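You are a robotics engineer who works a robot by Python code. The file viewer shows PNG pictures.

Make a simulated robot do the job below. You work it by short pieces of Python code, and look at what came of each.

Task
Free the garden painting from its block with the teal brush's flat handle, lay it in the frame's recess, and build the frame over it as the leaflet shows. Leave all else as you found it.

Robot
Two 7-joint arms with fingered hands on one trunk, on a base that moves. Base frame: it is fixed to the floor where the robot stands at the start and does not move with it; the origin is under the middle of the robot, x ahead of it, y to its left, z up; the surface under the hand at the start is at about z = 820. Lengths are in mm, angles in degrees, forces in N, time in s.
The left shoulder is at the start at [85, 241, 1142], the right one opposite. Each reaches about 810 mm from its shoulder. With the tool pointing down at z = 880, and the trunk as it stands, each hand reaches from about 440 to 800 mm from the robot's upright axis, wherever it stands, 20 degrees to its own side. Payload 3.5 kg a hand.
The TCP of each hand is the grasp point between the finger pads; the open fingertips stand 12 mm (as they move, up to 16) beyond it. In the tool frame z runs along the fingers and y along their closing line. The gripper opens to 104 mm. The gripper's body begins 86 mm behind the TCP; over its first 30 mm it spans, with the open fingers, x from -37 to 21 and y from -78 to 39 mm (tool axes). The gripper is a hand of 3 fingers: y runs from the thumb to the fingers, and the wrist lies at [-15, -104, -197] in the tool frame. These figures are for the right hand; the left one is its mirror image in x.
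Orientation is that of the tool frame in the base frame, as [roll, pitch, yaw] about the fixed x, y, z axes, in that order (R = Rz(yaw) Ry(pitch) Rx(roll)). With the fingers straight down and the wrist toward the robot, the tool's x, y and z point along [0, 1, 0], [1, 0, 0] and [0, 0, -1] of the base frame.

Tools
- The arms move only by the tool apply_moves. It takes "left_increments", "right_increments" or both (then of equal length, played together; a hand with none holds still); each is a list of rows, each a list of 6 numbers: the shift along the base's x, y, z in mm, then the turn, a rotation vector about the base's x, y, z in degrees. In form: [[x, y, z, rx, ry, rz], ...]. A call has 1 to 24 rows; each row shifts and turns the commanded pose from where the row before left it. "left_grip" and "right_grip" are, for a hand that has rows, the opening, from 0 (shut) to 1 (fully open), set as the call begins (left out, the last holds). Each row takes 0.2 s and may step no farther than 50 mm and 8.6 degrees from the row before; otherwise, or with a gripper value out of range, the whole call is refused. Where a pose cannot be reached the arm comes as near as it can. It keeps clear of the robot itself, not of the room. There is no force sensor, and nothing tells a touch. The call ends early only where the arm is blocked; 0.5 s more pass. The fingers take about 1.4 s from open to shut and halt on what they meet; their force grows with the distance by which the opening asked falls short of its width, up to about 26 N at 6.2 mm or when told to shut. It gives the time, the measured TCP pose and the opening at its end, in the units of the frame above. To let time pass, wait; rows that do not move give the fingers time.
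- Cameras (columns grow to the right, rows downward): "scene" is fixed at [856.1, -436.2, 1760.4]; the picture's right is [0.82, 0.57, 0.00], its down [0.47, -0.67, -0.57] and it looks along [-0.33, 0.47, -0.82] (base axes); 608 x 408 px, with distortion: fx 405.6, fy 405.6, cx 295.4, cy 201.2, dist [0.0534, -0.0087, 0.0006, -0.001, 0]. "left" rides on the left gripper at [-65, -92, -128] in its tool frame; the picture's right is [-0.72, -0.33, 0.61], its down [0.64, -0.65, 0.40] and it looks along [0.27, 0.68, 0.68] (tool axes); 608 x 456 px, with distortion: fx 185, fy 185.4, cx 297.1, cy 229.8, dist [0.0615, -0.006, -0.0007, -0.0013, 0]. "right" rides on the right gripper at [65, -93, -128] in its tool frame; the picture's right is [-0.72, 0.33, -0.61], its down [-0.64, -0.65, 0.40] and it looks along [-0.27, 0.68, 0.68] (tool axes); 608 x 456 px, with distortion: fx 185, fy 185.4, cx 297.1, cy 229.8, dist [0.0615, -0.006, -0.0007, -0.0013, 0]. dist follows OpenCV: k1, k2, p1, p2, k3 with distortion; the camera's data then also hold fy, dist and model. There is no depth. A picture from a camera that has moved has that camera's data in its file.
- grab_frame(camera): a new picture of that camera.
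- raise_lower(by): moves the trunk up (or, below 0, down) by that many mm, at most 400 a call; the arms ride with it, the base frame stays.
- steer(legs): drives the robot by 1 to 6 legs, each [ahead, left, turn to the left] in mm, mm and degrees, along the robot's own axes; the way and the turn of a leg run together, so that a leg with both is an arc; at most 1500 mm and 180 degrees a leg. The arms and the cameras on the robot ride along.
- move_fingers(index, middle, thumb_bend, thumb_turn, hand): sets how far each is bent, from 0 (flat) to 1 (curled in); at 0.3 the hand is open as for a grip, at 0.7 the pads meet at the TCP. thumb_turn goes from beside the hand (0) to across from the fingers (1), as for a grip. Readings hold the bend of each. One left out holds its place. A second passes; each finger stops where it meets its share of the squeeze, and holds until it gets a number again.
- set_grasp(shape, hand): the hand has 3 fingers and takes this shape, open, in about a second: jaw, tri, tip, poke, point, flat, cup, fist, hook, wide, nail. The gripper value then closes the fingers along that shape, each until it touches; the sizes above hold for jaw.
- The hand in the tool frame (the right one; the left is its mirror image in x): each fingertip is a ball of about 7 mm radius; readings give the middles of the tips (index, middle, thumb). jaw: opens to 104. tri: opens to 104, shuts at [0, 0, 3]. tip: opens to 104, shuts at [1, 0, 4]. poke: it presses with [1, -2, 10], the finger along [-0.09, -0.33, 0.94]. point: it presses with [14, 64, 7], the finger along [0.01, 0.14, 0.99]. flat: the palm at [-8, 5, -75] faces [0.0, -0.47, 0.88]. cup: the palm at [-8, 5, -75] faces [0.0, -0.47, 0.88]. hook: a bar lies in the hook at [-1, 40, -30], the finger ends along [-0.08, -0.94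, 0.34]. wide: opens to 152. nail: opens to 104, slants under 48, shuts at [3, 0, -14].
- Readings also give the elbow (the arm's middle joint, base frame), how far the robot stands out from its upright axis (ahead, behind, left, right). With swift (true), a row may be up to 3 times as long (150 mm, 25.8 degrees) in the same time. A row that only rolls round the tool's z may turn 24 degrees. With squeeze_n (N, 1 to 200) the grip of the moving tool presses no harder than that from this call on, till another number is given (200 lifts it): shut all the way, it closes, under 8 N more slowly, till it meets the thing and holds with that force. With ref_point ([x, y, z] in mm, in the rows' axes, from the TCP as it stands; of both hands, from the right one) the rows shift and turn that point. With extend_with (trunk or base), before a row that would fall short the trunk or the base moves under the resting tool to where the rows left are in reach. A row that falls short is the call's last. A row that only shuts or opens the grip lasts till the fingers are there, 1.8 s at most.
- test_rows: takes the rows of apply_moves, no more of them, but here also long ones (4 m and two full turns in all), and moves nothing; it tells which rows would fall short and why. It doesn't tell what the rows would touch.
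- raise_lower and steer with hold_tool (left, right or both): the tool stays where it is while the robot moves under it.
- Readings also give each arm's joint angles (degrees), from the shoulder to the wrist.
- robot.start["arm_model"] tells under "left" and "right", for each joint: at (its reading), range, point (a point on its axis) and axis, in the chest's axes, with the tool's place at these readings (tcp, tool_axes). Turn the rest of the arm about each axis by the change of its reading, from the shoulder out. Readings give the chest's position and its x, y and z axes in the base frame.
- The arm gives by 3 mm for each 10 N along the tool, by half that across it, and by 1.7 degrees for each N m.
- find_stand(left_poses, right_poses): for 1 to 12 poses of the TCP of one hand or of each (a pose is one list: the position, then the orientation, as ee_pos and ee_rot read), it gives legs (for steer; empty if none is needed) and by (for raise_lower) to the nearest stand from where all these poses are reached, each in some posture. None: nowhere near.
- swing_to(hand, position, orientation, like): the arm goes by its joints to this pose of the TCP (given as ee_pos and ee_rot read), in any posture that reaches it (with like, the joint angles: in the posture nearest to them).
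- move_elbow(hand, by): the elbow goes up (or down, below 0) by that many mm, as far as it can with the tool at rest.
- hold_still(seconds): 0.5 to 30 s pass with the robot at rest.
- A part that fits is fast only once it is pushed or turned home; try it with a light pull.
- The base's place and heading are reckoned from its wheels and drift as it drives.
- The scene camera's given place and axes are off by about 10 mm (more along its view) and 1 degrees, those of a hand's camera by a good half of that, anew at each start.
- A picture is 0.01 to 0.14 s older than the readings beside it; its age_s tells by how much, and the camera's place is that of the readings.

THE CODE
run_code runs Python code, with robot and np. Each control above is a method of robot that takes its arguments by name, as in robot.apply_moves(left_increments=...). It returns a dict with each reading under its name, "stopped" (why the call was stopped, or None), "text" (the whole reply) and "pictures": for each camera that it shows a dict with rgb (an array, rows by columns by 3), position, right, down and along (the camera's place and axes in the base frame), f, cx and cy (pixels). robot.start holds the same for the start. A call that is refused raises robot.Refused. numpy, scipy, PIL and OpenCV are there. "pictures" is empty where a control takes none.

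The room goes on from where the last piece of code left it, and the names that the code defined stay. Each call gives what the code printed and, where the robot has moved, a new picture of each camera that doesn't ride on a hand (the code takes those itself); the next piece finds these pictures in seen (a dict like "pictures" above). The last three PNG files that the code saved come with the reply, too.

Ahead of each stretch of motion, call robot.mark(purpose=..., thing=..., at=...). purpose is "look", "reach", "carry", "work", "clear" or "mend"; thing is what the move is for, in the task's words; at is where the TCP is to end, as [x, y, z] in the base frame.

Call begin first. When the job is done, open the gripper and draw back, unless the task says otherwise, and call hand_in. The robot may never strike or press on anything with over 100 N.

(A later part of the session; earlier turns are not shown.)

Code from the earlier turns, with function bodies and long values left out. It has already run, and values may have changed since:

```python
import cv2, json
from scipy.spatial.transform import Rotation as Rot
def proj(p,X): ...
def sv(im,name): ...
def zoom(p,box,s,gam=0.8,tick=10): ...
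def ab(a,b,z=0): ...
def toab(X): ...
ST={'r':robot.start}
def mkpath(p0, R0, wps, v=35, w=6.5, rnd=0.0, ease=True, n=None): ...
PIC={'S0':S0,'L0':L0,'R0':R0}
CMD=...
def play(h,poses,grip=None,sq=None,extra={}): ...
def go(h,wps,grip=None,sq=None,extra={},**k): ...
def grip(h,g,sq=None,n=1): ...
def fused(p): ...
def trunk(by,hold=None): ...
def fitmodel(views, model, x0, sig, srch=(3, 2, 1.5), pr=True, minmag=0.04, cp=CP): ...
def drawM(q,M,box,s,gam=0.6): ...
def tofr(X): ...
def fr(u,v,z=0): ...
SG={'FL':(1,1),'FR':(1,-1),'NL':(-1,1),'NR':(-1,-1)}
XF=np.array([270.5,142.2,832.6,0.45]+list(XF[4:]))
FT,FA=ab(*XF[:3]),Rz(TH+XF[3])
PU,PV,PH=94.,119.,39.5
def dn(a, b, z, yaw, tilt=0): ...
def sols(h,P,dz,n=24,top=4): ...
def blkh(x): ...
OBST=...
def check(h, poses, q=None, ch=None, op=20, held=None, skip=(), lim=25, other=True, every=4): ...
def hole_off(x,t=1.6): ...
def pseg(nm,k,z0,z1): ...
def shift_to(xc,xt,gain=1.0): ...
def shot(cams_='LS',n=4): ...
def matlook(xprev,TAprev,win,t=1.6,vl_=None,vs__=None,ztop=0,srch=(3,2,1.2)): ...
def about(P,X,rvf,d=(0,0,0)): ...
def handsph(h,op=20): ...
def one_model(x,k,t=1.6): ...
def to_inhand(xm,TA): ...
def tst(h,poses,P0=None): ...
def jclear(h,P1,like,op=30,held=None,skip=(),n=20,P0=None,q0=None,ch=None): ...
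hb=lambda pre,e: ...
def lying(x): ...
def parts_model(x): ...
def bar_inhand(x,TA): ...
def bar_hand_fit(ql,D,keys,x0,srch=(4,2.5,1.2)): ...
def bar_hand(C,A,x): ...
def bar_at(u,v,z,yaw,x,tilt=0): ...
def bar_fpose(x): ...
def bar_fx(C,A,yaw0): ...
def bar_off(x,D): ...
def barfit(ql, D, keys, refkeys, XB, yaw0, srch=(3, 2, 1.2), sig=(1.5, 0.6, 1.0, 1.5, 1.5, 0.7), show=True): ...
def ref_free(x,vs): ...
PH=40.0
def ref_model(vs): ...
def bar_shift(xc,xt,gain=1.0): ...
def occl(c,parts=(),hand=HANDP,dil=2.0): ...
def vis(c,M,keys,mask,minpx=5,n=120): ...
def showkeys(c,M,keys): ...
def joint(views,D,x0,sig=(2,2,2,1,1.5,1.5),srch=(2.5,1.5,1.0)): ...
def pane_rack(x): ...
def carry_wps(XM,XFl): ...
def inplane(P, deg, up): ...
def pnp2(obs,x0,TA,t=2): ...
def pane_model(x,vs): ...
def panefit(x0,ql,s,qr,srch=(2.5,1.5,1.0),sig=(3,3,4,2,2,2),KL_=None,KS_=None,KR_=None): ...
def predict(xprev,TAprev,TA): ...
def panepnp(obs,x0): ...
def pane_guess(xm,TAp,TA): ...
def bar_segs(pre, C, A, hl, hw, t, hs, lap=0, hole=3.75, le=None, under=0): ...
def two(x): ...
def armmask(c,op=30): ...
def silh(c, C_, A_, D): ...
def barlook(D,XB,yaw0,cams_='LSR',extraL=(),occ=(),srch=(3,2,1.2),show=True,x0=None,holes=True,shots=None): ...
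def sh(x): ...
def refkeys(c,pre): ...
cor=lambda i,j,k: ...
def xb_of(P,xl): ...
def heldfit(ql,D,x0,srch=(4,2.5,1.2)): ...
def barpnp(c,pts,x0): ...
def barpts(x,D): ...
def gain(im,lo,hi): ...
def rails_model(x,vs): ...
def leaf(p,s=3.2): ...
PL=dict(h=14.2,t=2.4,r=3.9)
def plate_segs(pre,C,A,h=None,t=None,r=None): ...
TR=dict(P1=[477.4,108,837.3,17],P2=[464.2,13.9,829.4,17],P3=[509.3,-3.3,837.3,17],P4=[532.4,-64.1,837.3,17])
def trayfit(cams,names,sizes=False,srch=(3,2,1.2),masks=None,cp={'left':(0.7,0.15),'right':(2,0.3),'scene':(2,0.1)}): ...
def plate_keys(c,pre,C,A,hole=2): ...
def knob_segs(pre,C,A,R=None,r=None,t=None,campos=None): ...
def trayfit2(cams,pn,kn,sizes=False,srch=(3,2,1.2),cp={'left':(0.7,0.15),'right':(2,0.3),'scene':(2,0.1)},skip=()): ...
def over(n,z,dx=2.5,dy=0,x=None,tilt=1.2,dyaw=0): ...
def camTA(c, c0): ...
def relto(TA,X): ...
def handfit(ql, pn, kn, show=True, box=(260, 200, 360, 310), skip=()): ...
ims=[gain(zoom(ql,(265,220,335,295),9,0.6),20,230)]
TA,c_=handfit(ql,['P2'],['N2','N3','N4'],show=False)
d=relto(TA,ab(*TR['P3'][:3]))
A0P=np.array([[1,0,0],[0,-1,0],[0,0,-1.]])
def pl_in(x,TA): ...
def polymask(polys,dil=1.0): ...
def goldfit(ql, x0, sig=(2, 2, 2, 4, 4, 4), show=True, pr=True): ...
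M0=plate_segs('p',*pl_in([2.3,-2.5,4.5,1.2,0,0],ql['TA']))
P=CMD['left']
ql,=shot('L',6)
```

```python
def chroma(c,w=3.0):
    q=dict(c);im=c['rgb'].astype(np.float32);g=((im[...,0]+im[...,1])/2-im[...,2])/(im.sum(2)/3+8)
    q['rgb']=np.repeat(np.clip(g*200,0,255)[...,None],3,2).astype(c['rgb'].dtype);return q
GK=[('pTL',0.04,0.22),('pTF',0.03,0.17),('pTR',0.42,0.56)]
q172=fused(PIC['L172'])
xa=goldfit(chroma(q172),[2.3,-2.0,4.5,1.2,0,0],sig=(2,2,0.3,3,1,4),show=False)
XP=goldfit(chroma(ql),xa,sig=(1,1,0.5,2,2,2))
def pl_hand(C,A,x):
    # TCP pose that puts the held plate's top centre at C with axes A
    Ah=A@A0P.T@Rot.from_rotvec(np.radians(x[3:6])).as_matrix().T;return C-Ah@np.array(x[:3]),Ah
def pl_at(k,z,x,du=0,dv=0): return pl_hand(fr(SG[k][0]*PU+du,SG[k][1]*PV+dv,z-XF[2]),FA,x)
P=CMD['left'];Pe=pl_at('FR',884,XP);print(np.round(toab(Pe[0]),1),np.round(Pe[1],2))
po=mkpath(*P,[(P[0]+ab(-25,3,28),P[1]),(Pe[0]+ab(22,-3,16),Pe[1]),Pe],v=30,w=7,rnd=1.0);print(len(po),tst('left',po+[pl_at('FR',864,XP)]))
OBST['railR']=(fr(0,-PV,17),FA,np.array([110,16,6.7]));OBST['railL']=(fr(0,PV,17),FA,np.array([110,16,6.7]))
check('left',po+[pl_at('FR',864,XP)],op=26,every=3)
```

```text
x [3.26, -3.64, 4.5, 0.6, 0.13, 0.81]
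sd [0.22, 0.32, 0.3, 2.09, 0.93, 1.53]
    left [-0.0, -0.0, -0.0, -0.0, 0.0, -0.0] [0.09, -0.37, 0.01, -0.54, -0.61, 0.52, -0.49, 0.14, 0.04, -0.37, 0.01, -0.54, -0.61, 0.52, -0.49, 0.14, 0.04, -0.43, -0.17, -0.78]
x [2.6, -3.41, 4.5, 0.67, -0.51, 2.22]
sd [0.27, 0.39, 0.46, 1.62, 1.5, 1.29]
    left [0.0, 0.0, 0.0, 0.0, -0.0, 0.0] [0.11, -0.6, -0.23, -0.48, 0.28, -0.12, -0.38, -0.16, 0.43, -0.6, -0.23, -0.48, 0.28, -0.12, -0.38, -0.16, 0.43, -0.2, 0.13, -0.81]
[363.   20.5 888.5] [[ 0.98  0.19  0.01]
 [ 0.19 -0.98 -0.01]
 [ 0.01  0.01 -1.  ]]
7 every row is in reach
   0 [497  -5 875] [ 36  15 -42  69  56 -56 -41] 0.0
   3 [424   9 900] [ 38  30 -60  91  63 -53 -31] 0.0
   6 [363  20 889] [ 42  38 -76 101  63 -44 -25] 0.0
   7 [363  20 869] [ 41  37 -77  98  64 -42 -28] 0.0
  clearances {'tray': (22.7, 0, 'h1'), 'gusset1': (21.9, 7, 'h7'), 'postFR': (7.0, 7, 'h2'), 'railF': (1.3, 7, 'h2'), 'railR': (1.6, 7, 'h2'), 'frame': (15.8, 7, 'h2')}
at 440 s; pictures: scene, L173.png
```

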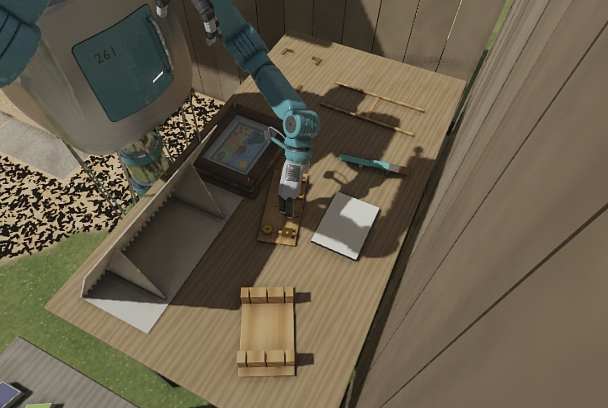

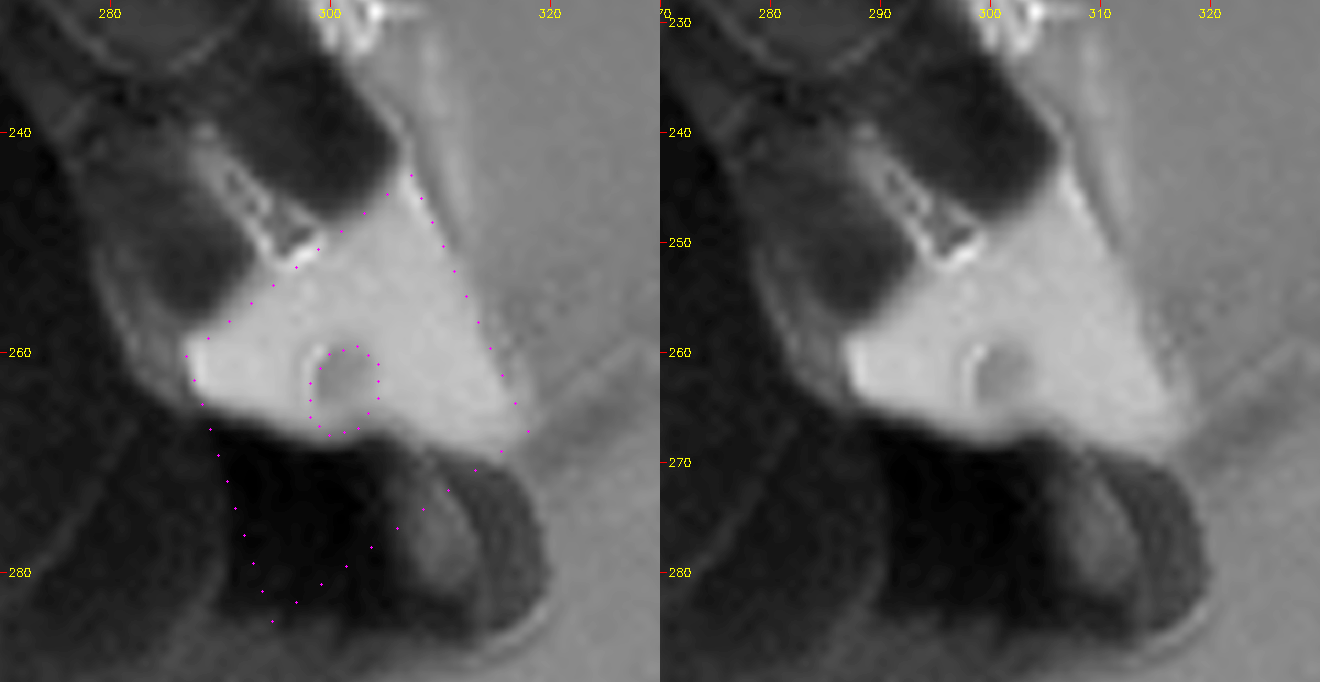

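```python
xa=goldfit(q172,[2.3,-2.4,4.5,1.2,0,0],sig=(2,2,0.3,2,1,3),show=False)
XP=goldfit(ql,xa,sig=(1,1,0.5,1.5,1.5,1.5))
P=CMD['left'];Pe=pl_at('FR',884,XP)
po=mkpath(*P,[(P[0]+ab(-25,3,28),P[1]),(Pe[0]+ab(22,-3,16),Pe[1]),Pe],v=26,w=7,rnd=1.0)
if np.abs(XP[:3]-[2.3,-2.5,4.5]).max()<1.2:
    play('left',po);print(ST['r']['left_fingertips'])
    ql,s,qr=shot('LSR',6);sv(gain(zoom(ql,(150,60,608,456),2.6,0.6),20,230),'c56.png')
```

```text
x [2.49, -1.39, 4.45, 0.63, 0.42, 0.23]
sd [0.2, 0.29, 0.3, 1.48, 0.93, 1.73]
    left [-0.0, 0.0, -0.0, 0.0, 0.0, 0.0] [0.18, 0.16, 0.16, 0.11, 0.14, 0.35, 0.4, 0.02, -0.05, 0.16, 0.16, 0.11, 0.14, 0.35, 0.4, 0.02, -0.05, 0.43, -0.34, -0.11]
x [2.67, -3.05, 4.68, 0.89, 0.47, 0.24]
sd [0.27, 0.38, 0.46, 1.39, 1.34, 1.31]
    left [0.0, -0.0, 0.0, -0.0, -0.0, -0.0] [0.44, -0.57, -0.13, -0.23, 0.22, 0.01, -0.09, 0.3, -0.59, -0.57, -0.13, -0.23, 0.22, 0.01, -0.09, 0.3, -0.59, -0.58, 0.24, -0.99]
t 441.9 stopped None base [-1.9, -2.5, 0.1] chest [15.4, -0.0, 1345.0]
  left [355.0, 71.5, 889.9] [178.8, 0.6, 8.8] w 21.0 q [18.7, 25.5, -40.4, 100.2, 55.9, -67.3, -44.1] elb [135.2, 352.9, 1079.3]
  ab [361.5  21.4 889.9] err [-1.3  0.5  1.1] [-0.31  0.13  0.11]
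[[-6.4, 16.5, 4.2], [10.5, 18.1, 4.1], [1.3, -21.9, 2.4]]
['L174', 'S104', 'R65']
at 442 s; pictures: scene, L173.png, c56.png
```

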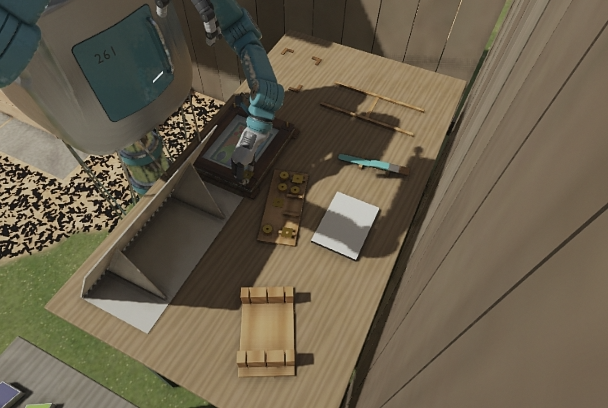

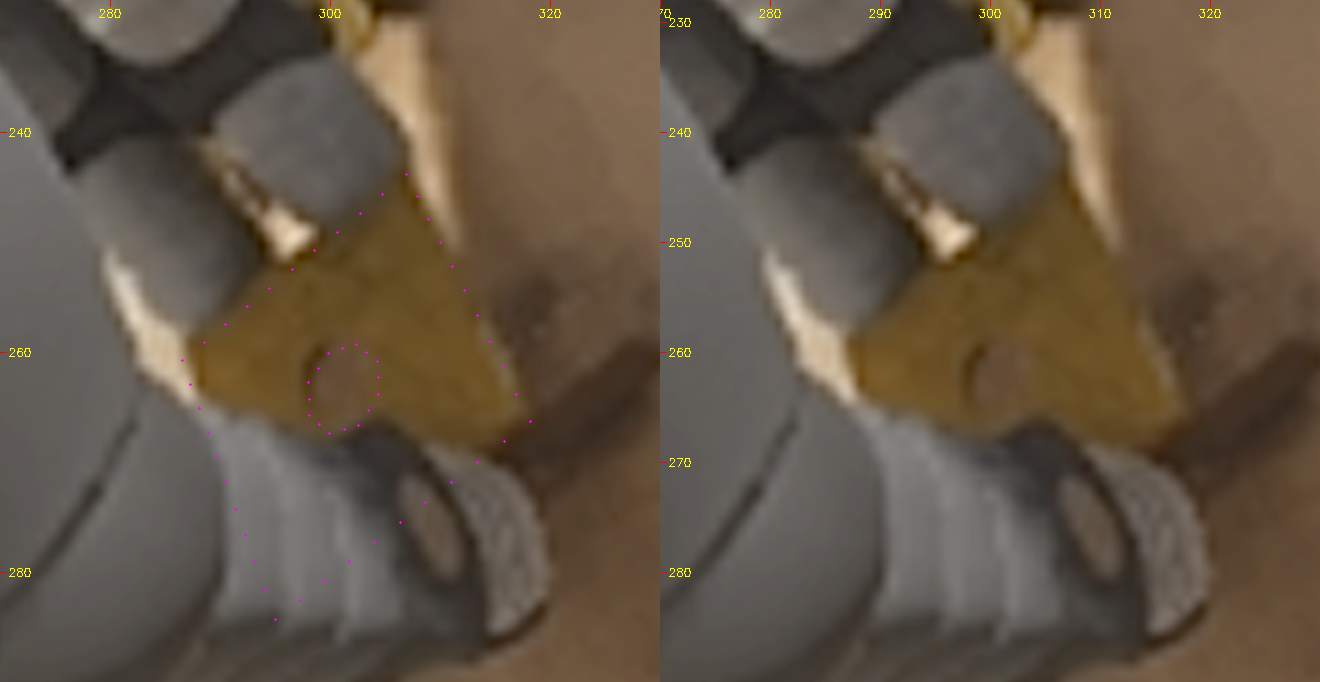

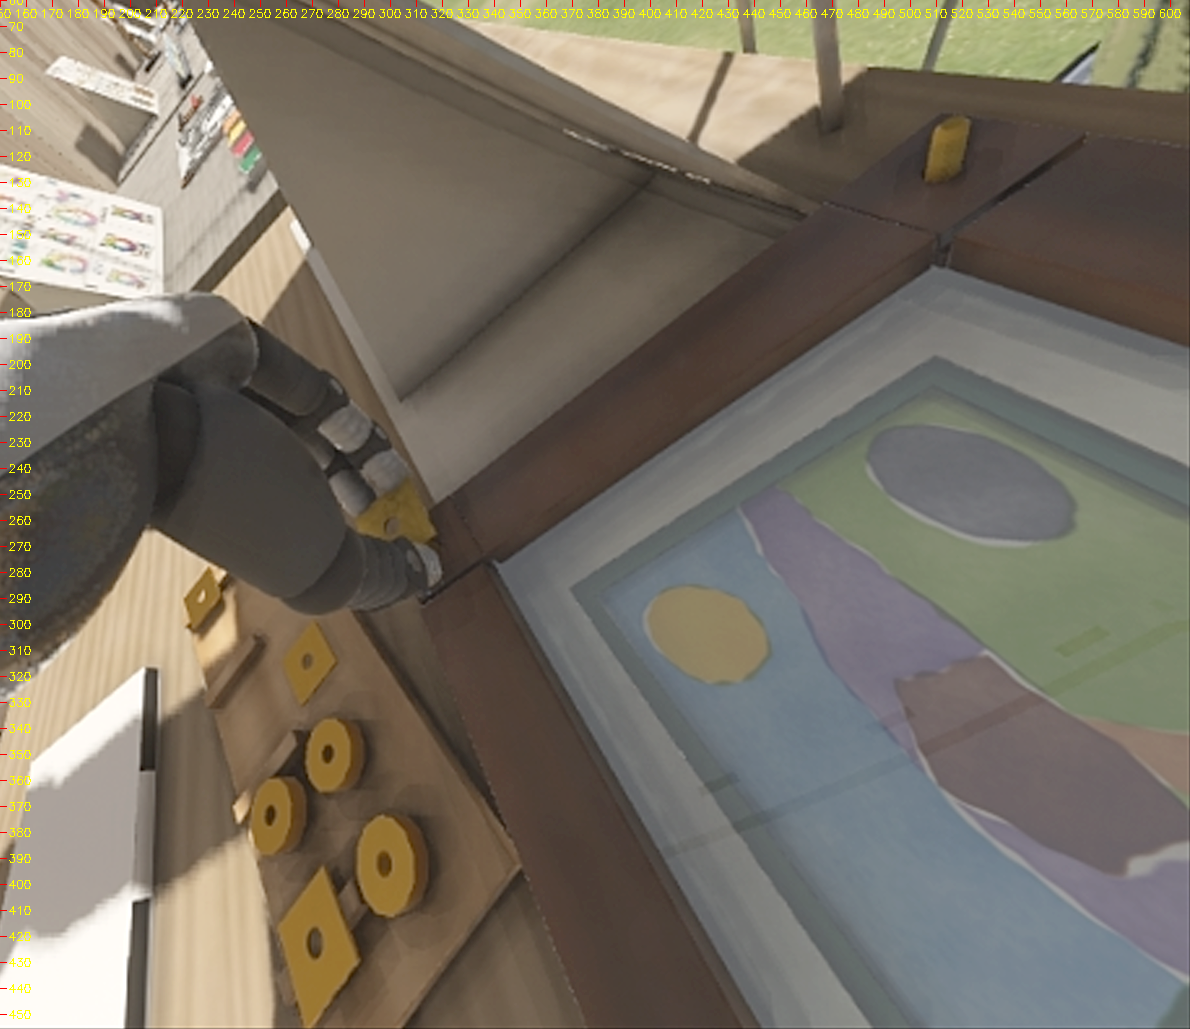

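```python
ZT=23.3   # rail top above the frame's face
def frame_segs(y,vs={}):
    # y: far rail (u at R, u at L, v), near rail (same), right rail (v at N, v at F, u), left rail (same), half width, top z
    hw,zt=y[12],y[13];M={};f=lambda u,v,z=zt:fr(u,v,z)
    for nm,su,(u0,u1,dv) in (('F',1,y[0:3]),('N',-1,y[3:6])):
        c=lambda v,o:su*(PU+o)+u0+(u1-u0)*(v+PV)/(2*PV)
        for k,o in (('o',hw),('i',-hw)):
            M['r'+nm+k]=(f(c(-102,o),-102+dv),f(c(102,o),102+dv));M['r'+nm+k+'b']=(f(c(-102,o),-102+dv,zt-13.4),f(c(102,o),102+dv,zt-13.4))
    for nm,sv_,(v0,v1,du) in (('R',-1,y[6:9]),('L',1,y[9:12])):
        c=lambda u,o:sv_*(PV+o)+v0+(v1-v0)*(u+PU)/(2*PU)
        for k,o in (('o',hw),('i',-hw)):
            e=110 if k=='o' else 77
            M['r'+nm+k]=(f(-e+du,c(-e,o)),f(e+du,c(e,o)));M['r'+nm+k+'b']=(f(-77+du,c(-77,o),zt-13.4),f(77+du,c(77,o),zt-13.4))
        for k,su in (('F',1),('N',-1)):
            M['e'+k+nm]=(f(su*110+du,c(su*110,-hw)),f(su*110+du,c(su*110,hw)))       # end of the short rail
            M['s'+k+nm]=(f(su*78+du,c(su*78,-hw)),f(su*78+du,c(su*78,hw)))            # seam of the lap
            M['j'+k+nm]=(f(su*78+du,c(su*78,-hw-0.3)),f(su*110+du,c(su*110,-hw-0.3)))  # joint
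    M.update(ref_model(vs));return M
YF=np.array([0.8,0.8,-1.0,-1.3,-1.3,-0.3,-0.7,-0.7,-0.5,0.4,0.4,-0.1,15.9,ZT])
def frame_keys(c,M,mask,pre,posts=(),lo=25):
    p=tofr(np.array(c['position']));K=['wL','wN','wF','wR']
    # silhouette edges: the top edge where the side face is turned away, else the bottom edge for inner faces
    for nm,ax,sg,P_ in (('F',0,1,PU),('N',0,-1,PU),('R',1,-1,PV),('L',1,1,PV)):
        d=p[ax]*sg
        if d<P_+14: K.append('r'+nm+'o')
        K.append('r'+nm+'i' if d>P_-18 else 'r'+nm+'ib')
    for k,(su,sv_) in SG.items():
        if p[0]*su<108: K.append(('e'+k,0.1,0.9))
        K.append(('s'+k,0.1,0.9))
    for k in posts: K+=pseg(pre,k,lo,38)*2
    return vis(c,M,K,mask,minpx=4)
q158=fused(PIC['L158']);q168=fused(PIC['L168'])
HELD=np.array([(284,258),(306,240),(322,266),(324,288),(296,296)])
def lmask(c,held=False,dil=2): 
    m=occl(c,[],dil=dil)
    return m|polymask([HELD],dil) if held else m
cams=[ql,q158,q168];vs={'A':ql,'B':q158,'C':q168};M=frame_segs(YF,vs)
Ks=[frame_keys(ql,M,lmask(ql,True),'A',['NR']),frame_keys(q158,M,lmask(q158),'B',['NR','FR']),frame_keys(q168,M,lmask(q168),'C',['NL','FL'])]
Ks[1]=[k for k in Ks[1] if not(k[0][:2]=='rL' or k[0] in('eFL','eNL','sFL','sNL'))]
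y,cs=fitmodel([(c,K,4,0.3) for c,K in zip(cams,Ks)],lambda y:frame_segs(y,vs),YF,[0.7]*12+[0.2,0.4],srch=(2.5,1.5,1.0),minmag=0.02,cp={'left':(1.2,0.15)})
M=frame_segs(y,vs)
sv(gain(drawM(cs[0],showkeys(cs[0],M,Ks[0]),(280,90,608,456),3.4,0.6),20,220),'c57.png')
sv(np.hstack([gain(drawM(cs[i],showkeys(cs[i],M,Ks[i]),(200,120,480,380),2.7,0.6),20,220) for i in (1,2)]),'c58.png')
```

```text
x [0.76, 0.93, -1.0, -0.69, -0.66, -0.3, -1.13, -1.39, -0.25, 0.75, 0.56, -0.3, 15.65, 23.59]
sd [0.23, 0.35, 0.7, 0.18, 0.22, 0.7, 0.2, 0.24, 0.17, 0.4, 0.64, 0.22, 0.04, 0.17]
    left [0.39, 0.81, -0.08, -0.03, -0.05, -0.1] [0.09, -0.0, 0.02, -0.12, 0.11, -0.62, 0.11, -0.01, 0.04, 0.25, -0.21, 0.49, 0.28, 0.09, 0.28, 0.09]
    left [0.3, 0.49, 0.15, -0.03, -0.07, -0.04] [0.17, -0.03, 0.13, -0.01, -0.09, -0.49, -0.06, -0.01, -0.07, 0.15, -0.51, -0.34, 0.16, 0.28, -0.03, 0.28, -0.03, -0.18, -0.18]
    left [-0.71, -0.02, 0.66, 0.13, -0.06, 0.14] [-0.04, 0.04, 0.26, 0.04, -0.2, 0.11, -0.56, 0.01, 0.06, -0.26, 0.5, 0.01, -0.44, -0.08, 0.77, 0.43, 0.24, 0.43, 0.24, 0.04, 0.1, 0.04, 0.1]
at 442 s; pictures: c57.png, c58.png
```

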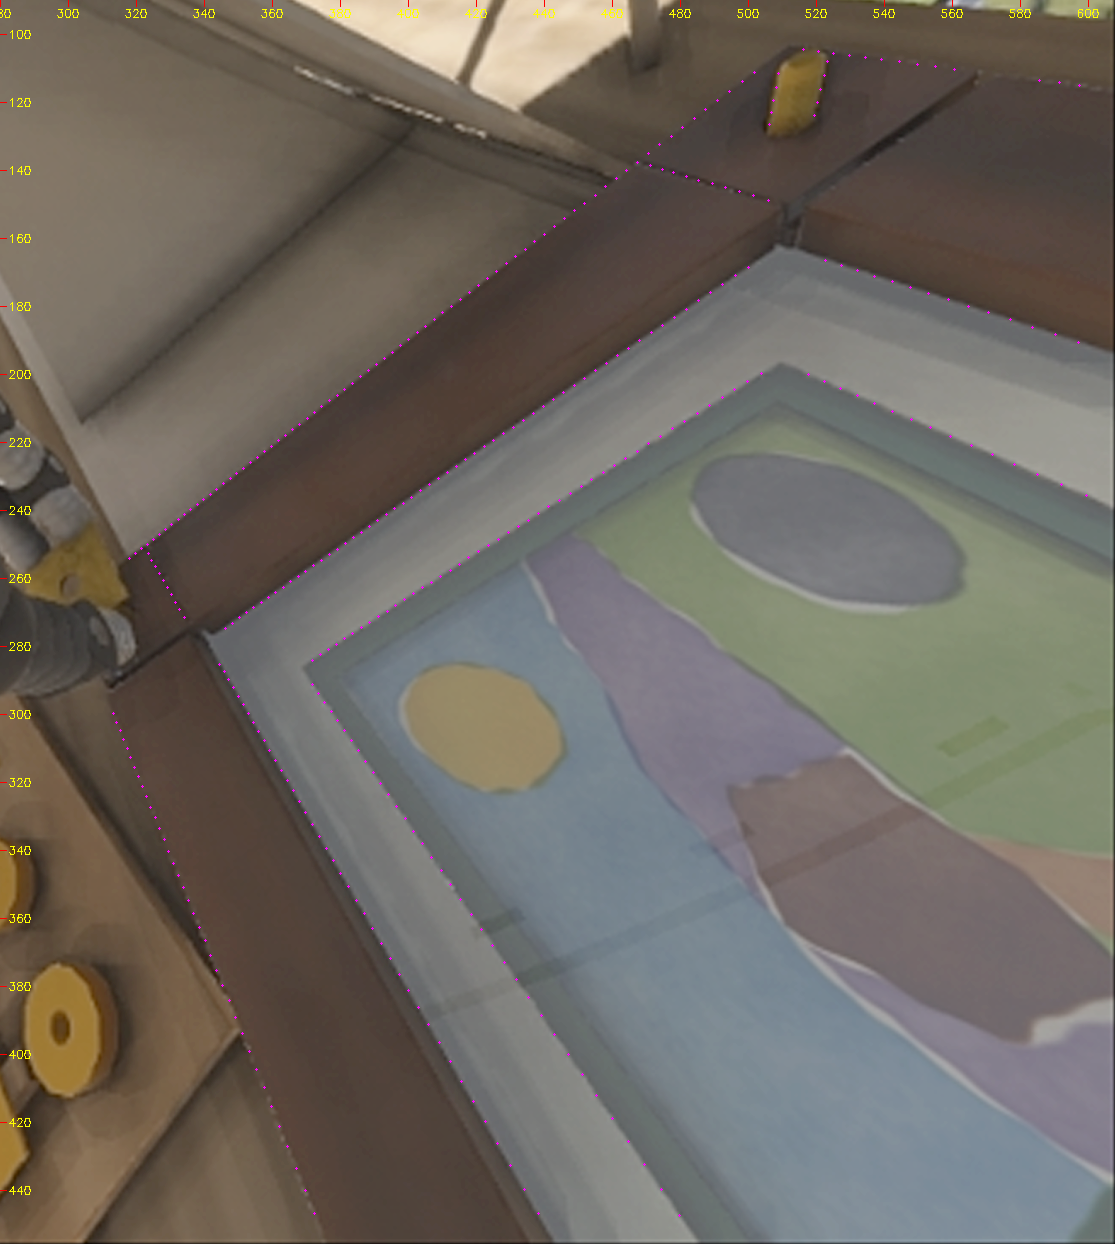

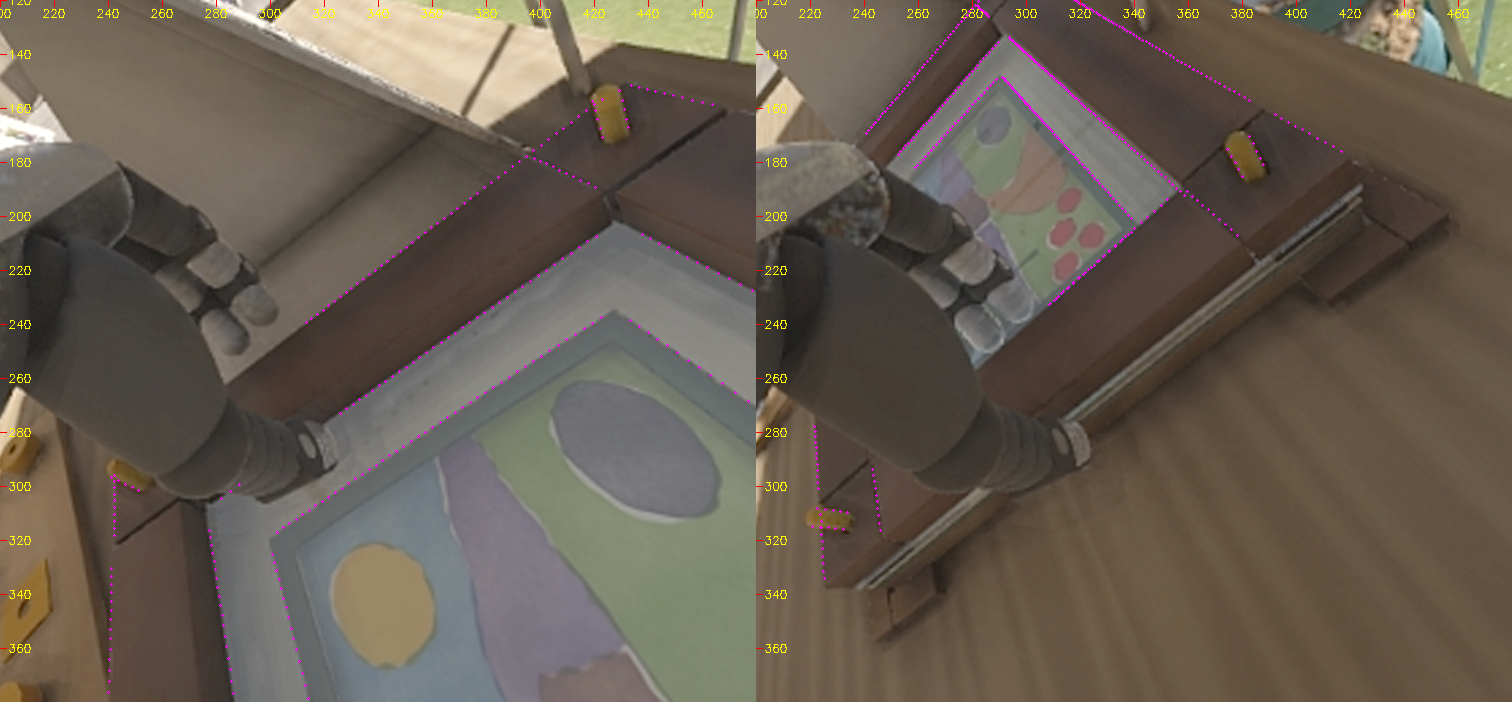

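```python
YF=y.copy();YF[12]=15.7
def framecam(ql,held=True,posts=(),extra=None,lo=25):
    vs={'A':ql};M=frame_segs(YF,vs);m=lmask(ql,held)
    if extra is not None: m=m|extra
    K=[k for k in frame_keys(ql,M,m,'A',posts,lo) if k[0][0]!='s']
    x,cs=fitmodel([(ql,K,4,0.3)],lambda y:M,[0],[1],srch=(3,1.5,1.0),minmag=0.02,cp={'left':(1.5,0.2)},pr=False)
    TA=camTA(cs[0],ql);c=dict(cs[0]);c['TA']=TA;c['K']=K;c['M']=M;print('hand',np.round(tofr(TA[0])+[0,0,XF[2]],1),'- cmd',np.round(FA.T@(TA[0]-CMD['left'][0]),1),'- reading',np.round(FA.T@(TA[0]-ql['TA'][0]),1));return c
def pl_off(k,TA,x):
    C,A=pl_in(x,TA);B=tofr(C-A[:,2]*PL['t']);r=np.degrees(Rot.from_matrix(FA.T@A).as_rotvec())
    o=np.array([B[0]-SG[k][0]*PU,B[1]-SG[k][1]*PV,B[2]-PH]);print('hole - post (u,v,gap)',np.round(o,1),'turn',np.round(r,1));return o,r
c=framecam(ql,posts=['NR'])
XP2=goldfit(ql,[2.5,-2.2,4.55,0.8,0.3,0.2],sig=(1,1,0.3,1.2,1.2,1.5))
pl_off('FR',c['TA'],XP2)
qs=[fused(PIC[n]) for n in ('L172','L173','L174')]
sv(np.hstack([gain(zoom(q,(284,238,322,274),14,0.6),30,200) for q in qs]),'c59.png')
```

```text
hand [  90.7 -121.2  890.1] - cmd [-0.7  0.8  1.4] - reading [0.4 0.6 0.1]
x [2.76, -1.5, 4.46, 0.63, 0.8, 0.35]
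sd [0.2, 0.3, 0.29, 1.02, 1.07, 1.08]
    left [-0.0, 0.0, -0.0, 0.0, 0.0, 0.0] [0.32, 0.05, 0.27, 0.14, 0.13, 0.24, -0.22, 0.03, 0.05, 0.27, 0.14, 0.13, 0.24, -0.22, 0.03, 0.06, -0.18, -0.14]
hole - post (u,v,gap) [-0.6 -0.8 11.4] turn [-0.7 -0.3 -0.1]
at 442 s; pictures: L174.png, c59.png
```

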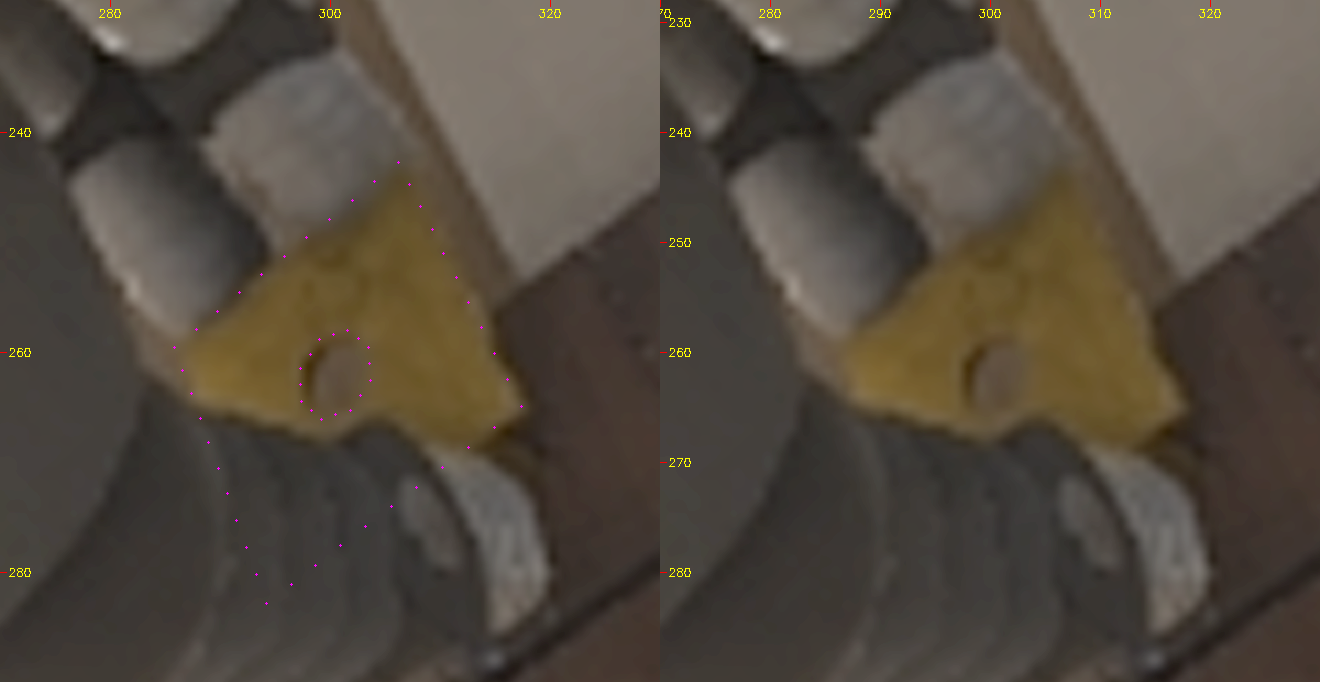

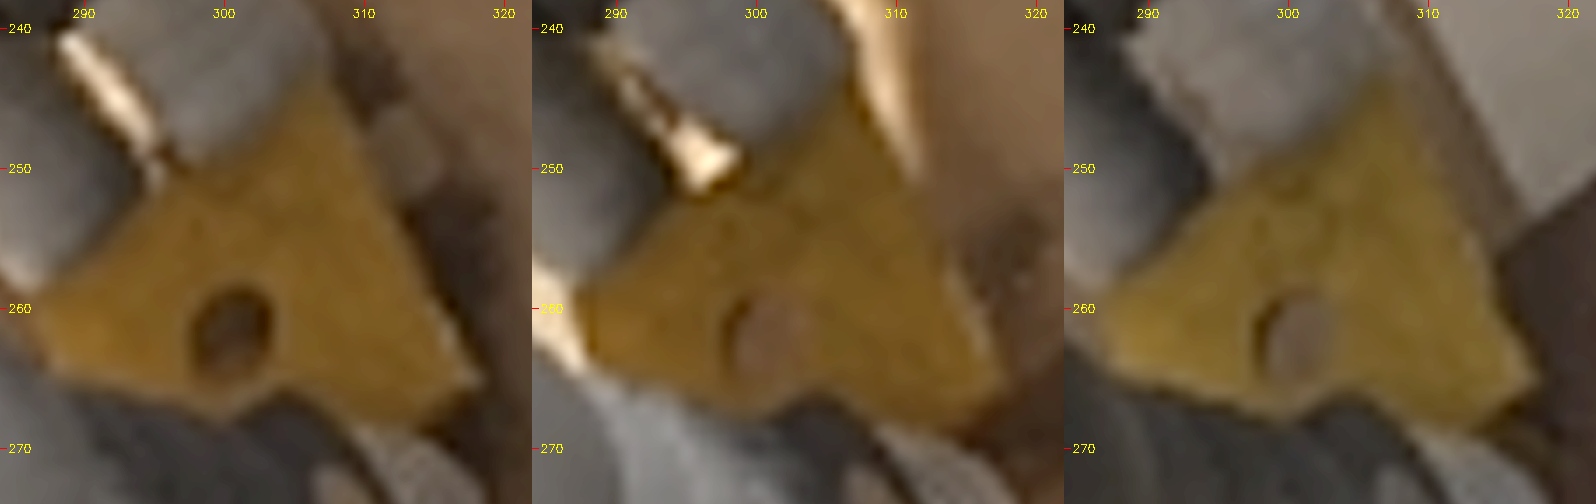

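```python
XP=np.array([2.6,-1.5,4.46,0.65,0.6,0.3])
def fshift(d,P=None): P=CMD['left'] if P is None else P;return P[0]+FA@np.array(d,float),P[1]
def pllook(k,XP,posts=(),show=True,lo=25):
    ql,=shot('L',6);c=framecam(ql,posts=posts,lo=lo);x=goldfit(ql,XP,sig=(1,1,0.5,2,2,2),show=show,pr=False);print('in hand',np.round(x,1),ST['r']['left_fingertips']);o,r=pl_off(k,c['TA'],x);ST['c']=c;return o,x
go('left',[fshift((0.6,0.8,-9))],v=4)
o,x=pllook('FR',XP,['NR'])
```

```text
t 443.0 stopped None base [-1.9, -2.5, 0.1] chest [15.4, -0.0, 1345.0]
  left [355.5, 72.1, 879.6] [178.8, 0.7, 8.8] w 22.9 q [18.5, 25.1, -40.7, 98.1, 56.2, -66.0, -45.7] elb [135.8, 351.7, 1080.7]
  ab [362.1  21.9 879.6] err [-1.4  0.2 -0.2] [-0.31  0.23  0.12]
['L175']
hand [  91.5 -120.7  879.7] - cmd [-0.5  0.5 -0. ] - reading [ 0.4  0.6 -0. ]
in hand [ 2.5 -1.3  4.4  1.2  1.1  0.8] [[-6.4, 16.5, 4.2], [10.5, 18.1, 4.1], [-0.6, -21.1, 2.9]]
hole - post (u,v,gap) [-0.1 -0.5  1.1] turn [-0.1 -0.6 -0.5]
at 443 s; pictures: scene, L175.png
```

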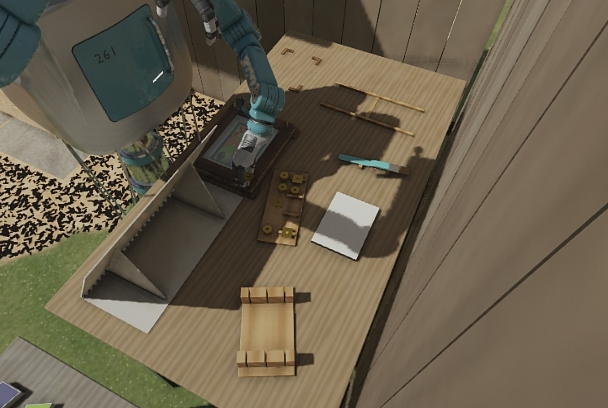

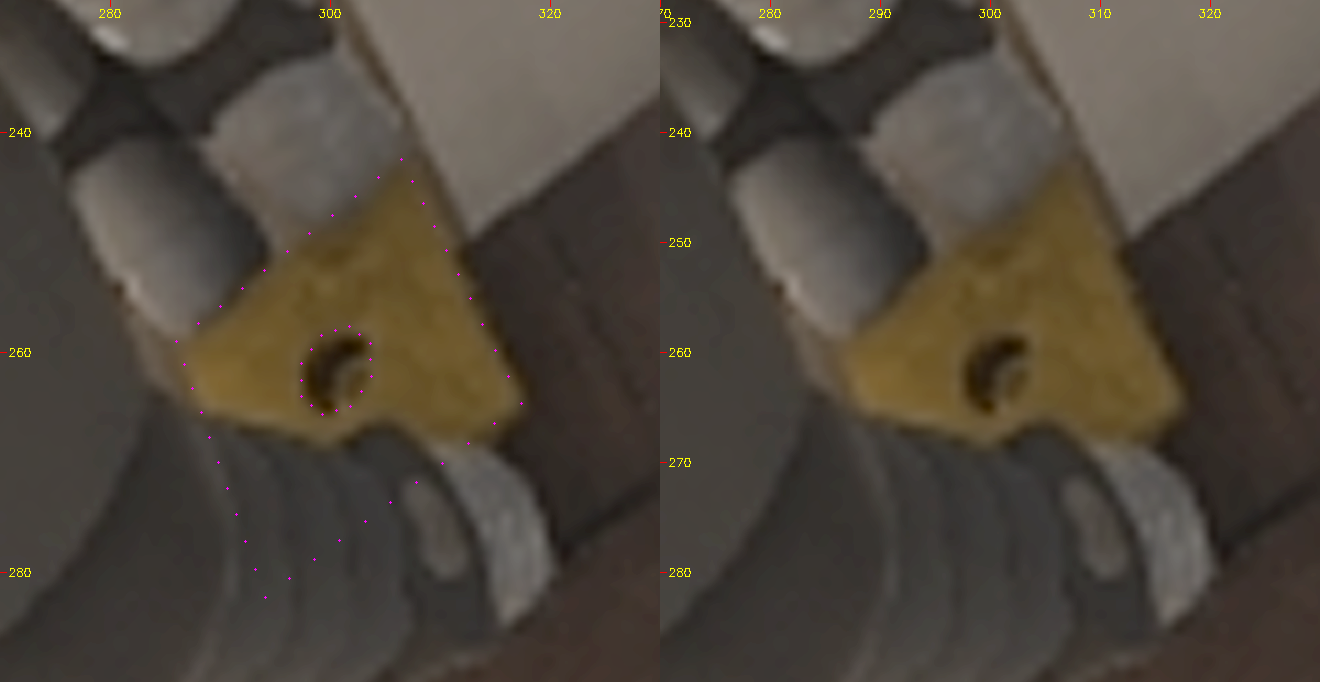

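```python
P=CMD['left'];play('left',[fshift(d,P) for d in [(0.1,0.3,-1.5),(0.1,0.3,-4.5)]])
o,x=pllook('FR',XP,['NR'])
```

```text
t 443.8 stopped None base [-1.9, -2.5, 0.1] chest [15.4, -0.1, 1345.0]
  left [357.1, 71.6, 874.3] [178.8, 0.7, 8.8] w 22.9 q [18.6, 24.8, -40.8, 97.1, 56.3, -65.6, -46.4] elb [135.3, 350.8, 1081.4]
  ab [363.6  21.2 874.3] err [ 0.1 -0.8 -1. ] [-0.31  0.23  0.12]
['L176']
hand [  92.6 -121.4  875.9] - cmd [ 0.6 -0.5  0.6] - reading [-0.3  0.1  1. ]
in hand [ 2.4 -1.3  4.4  0.3  1.2  0.7] [[-6.4, 16.5, 4.2], [10.5, 18.1, 4.1], [-0.6, -21.1, 2.9]]
hole - post (u,v,gap) [ 1.  -1.2 -2.8] turn [-0.9 -0.6 -0.4]
at 444 s; pictures: scene, L176.png
```

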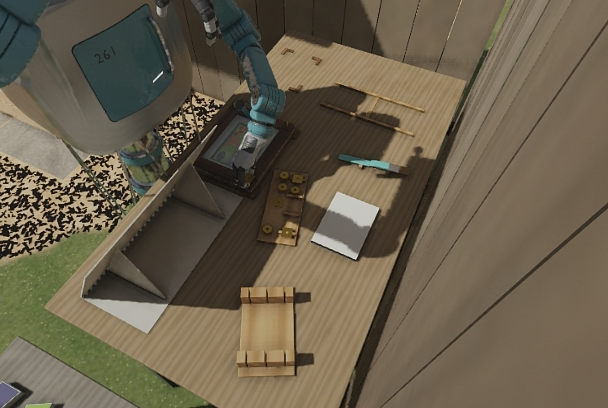

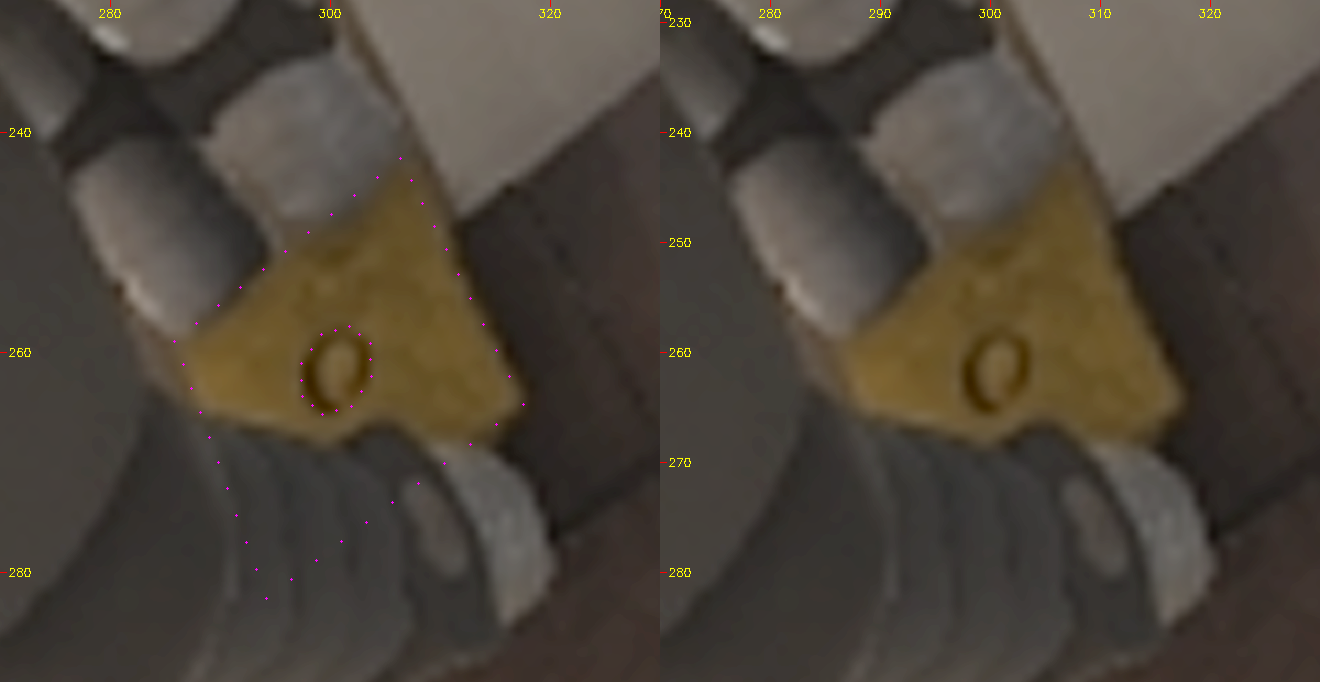

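```python
P=CMD['left'];play('left',[fshift(d,P) for d in [(-0.5,0.6,-2.5),(-0.6,0.7,-6.0)]])
robot.mark(purpose='clear',thing='first square corner plate',at=[float(x) for x in fr(PU+15,-PV,62)])
grip('left',0.38)
ql,=shot('L',6);c=framecam(ql,posts=['NR'])
M={**plate_segs('p',fr(PU,-PV,ZT+1.6),FA),**{k:v for k,v in c['M'].items() if k[:3] in('AFR','tFR')}};b=(270,228,345,300)
sv(np.hstack([gain(drawM(c,{k:v for k,v in M.items() if k[1]!='B'},b,9,0.6),20,210),gain(zoom(c,b,9,0.6),20,210)]),'c60.png')
for dz in (165,175): 
    for nm,P_ in (('P4',over('P4',840)),('NR',pl_at('NR',884,XP)),('NRh',pl_at('NR',900,XP)),('NLh',pl_at('NL',900,XP))):
        print(nm,end='');sols('left',P_,dz,top=1)
```

```text
t 444.4 stopped None base [-1.9, -2.5, 0.1] chest [15.3, -0.1, 1345.0]
  left [356.5, 73.0, 868.5] [178.8, 0.7, 8.8] w 23.1 q [18.4, 24.7, -40.8, 96.1, 56.5, -64.9, -47.3] elb [130.6, 347.4, 1079.2]
  ab [363.2  22.7 868.5] err [ 0.3 -0.1 -0.8] [-0.31  0.23  0.12]
t 446.0 stopped None base [-1.9, -2.5, 0.1] chest [15.3, -0.0, 1345.0]
  left [356.7, 73.4, 868.4] [178.9, 0.7, 8.8] w 43.6 q [18.4, 24.8, -40.8, 96.2, 56.4, -64.9, -47.2] elb [130.6, 347.4, 1079.2]
  ab [363.4  23.  868.4] err [ 0.5  0.3 -0.9] [-0.21  0.23  0.11]
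  tips [[-5.4, 27.3, 4.7], [10.5, 27.4, 3.8], [-0.1, -33.1, 2.6]] bend [0.54, 0.55, 0.52, 1.0]
['L177']
hand [  93.  -119.6  870.5] - cmd [1.5 0.6 1.2] - reading [ 0.2 -0.3  1.1]
P4    165 [64, 9, -95, 48, 100, -31, -39] m32 elb [ 332.  218. 1162.]
NR    165 [-24, 8, -26, 135, 26, -85, -52] m9 elb [ -37.  280. 1029.]
NRh    165 [-27, 0, -21, 138, -157, 92, 120] m6 elb [ -58.  238. 1034.]
NLh    165 [34, 96, -95, 135, 88, -16, -65] m8 elb [ 107.  534. 1309.]
P4    175 [58, 7, -82, 42, -89, 36, 136] m30 elb [ 316.  207. 1152.]
NR    175 [-13, 26, -39, 133, 30, -73, -34] m11 elb [  30.  353. 1043.]
NRh    175 [-9, 29, -43, 135, -149, 73, 152] m8 elb [  52.  365. 1047.]
NLh    175 [-13, 95, -51, 133, -91, 12, 115] m10 elb [ 125.  531. 1317.]
at 446 s; pictures: scene, c60.png
```

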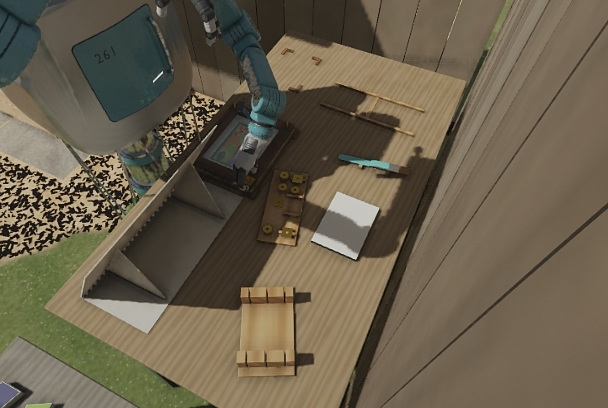

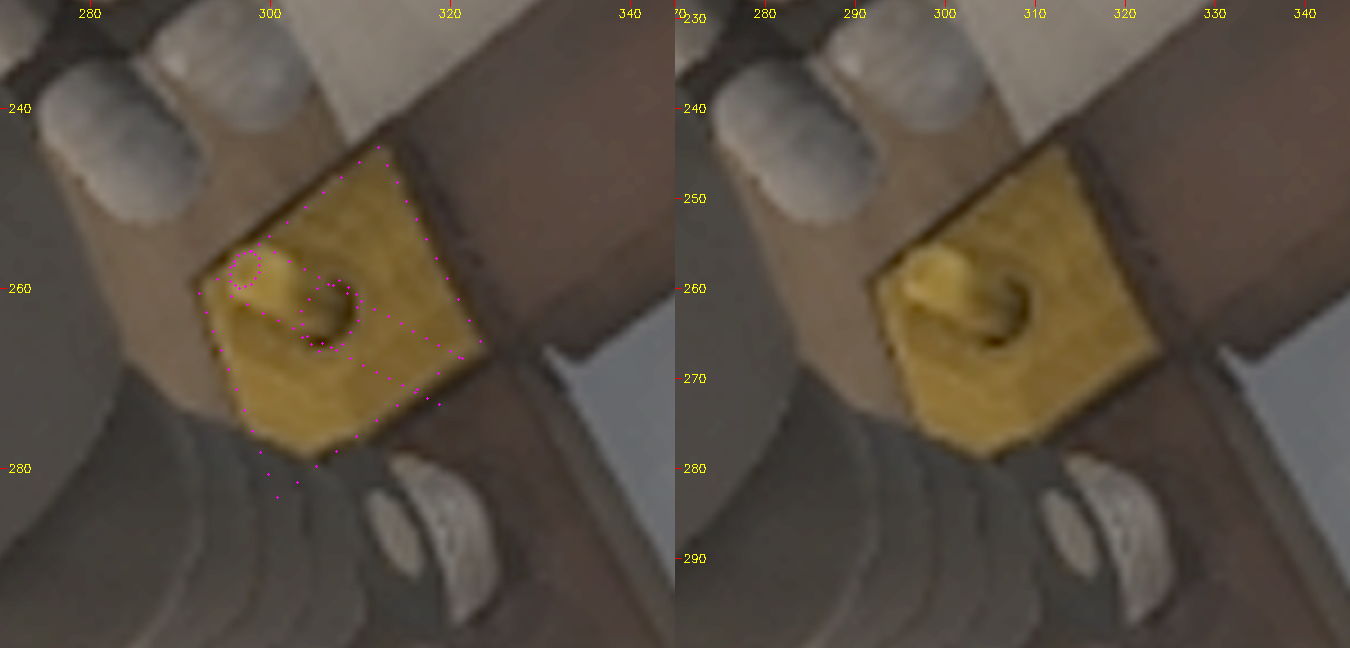

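```python
P=CMD['left'];po=mkpath(*P,[(P[0]+np.array([0,0,30.]),P[1]),dn(450,-20,908,-80),over('P4',897)],v=38,w=8,rnd=0.8);t=tst('left',po);print(len(po),t)
check('left',po,op=44,every=3)
if 'every row' in t:
    robot.mark(purpose='reach',thing='second square corner plate',at=[float(x) for x in over('P4',840.5)[0]])
    play('left',po);trunk(-25)
    ql,=shot('L',5);TA,c_=handfit(ql,['P2','P4'],['N2','N3','N4'],box=(250,170,450,420));print('plate in tool',np.round(relto(TA,ab(*TR['P4'][:3])),1),ST['r']['left_fingertips'])
```

```text
8 every row is in reach
   0 [363  23 884] [ 22  28 -46  99  58 -63 -42] 0.0
   3 [434 -12 906] [ 40  26 -60  87  63 -55 -31] 0.0
   6 [516 -58 899] [ 56  14 -74  60  75 -43 -31] 0.0
   7 [529 -65 897] [ 59  12 -79  54  81 -39 -33] 0.0
  clearances {'gusset1': (17.5, 1, 'h7'), 'postFR': (19.1, 0, 'h2'), 'railF': (16.7, 0, 'h2'), 'railR': (20.1, 0, 'h2')}
t 448.1 stopped None base [-1.9, -2.5, 0.1] chest [15.2, -0.0, 1345.1]
  left [535.5, 9.7, 895.1] [178.9, 0.2, 26.2] w 37.9 q [43.7, 1.8, -37.7, 52.5, 50.8, -57.5, -44.3] elb [253.0, 229.4, 1131.6]
  ab [531.6 -64.9 895.1] err [ 2.3  0.4 -1.9] [0.03 0.22 0.17]
t 449.2 stopped None base [-1.9, -2.5, 0.1] chest [20.7, 0.3, 1319.3]
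  left [532.4, 7.5, 872.2] [178.9, 0.3, 26.0] w 37.9 q [41.9, 1.0, -33.9, 55.9, 46.8, -60.0, -44.1] elb [246.4, 228.7, 1102.3]
  right [345.6, -2.6, 1334.3] [-179.8, 0.2, 90.0] w 103.6 q [114.9, 10.8, -65.5, 112.7, 83.8, -115.3, 97.2] elb [317.4, -274.0, 1442.9]
  ab [528.3 -66.7 872.2] err [-1.1 -1.3  0.2] [ 0.    0.32 -0.03]
  ab [ 341.9  -50.7 1334.3] err [-1.5  0.8  1.2] [-0.27  0.24 -0.  ]
['L178']
hand [529.2 -65.  873.3] - cmd [-0.1  0.3  1.3]
plate in tool [ 2.7 -0.3 36.7] [[-5.4, 27.3, 4.7], [10.5, 27.4, 3.8], [0.3, -28.0, 4.0]]
at 449 s; pictures: scene, L178.png
```

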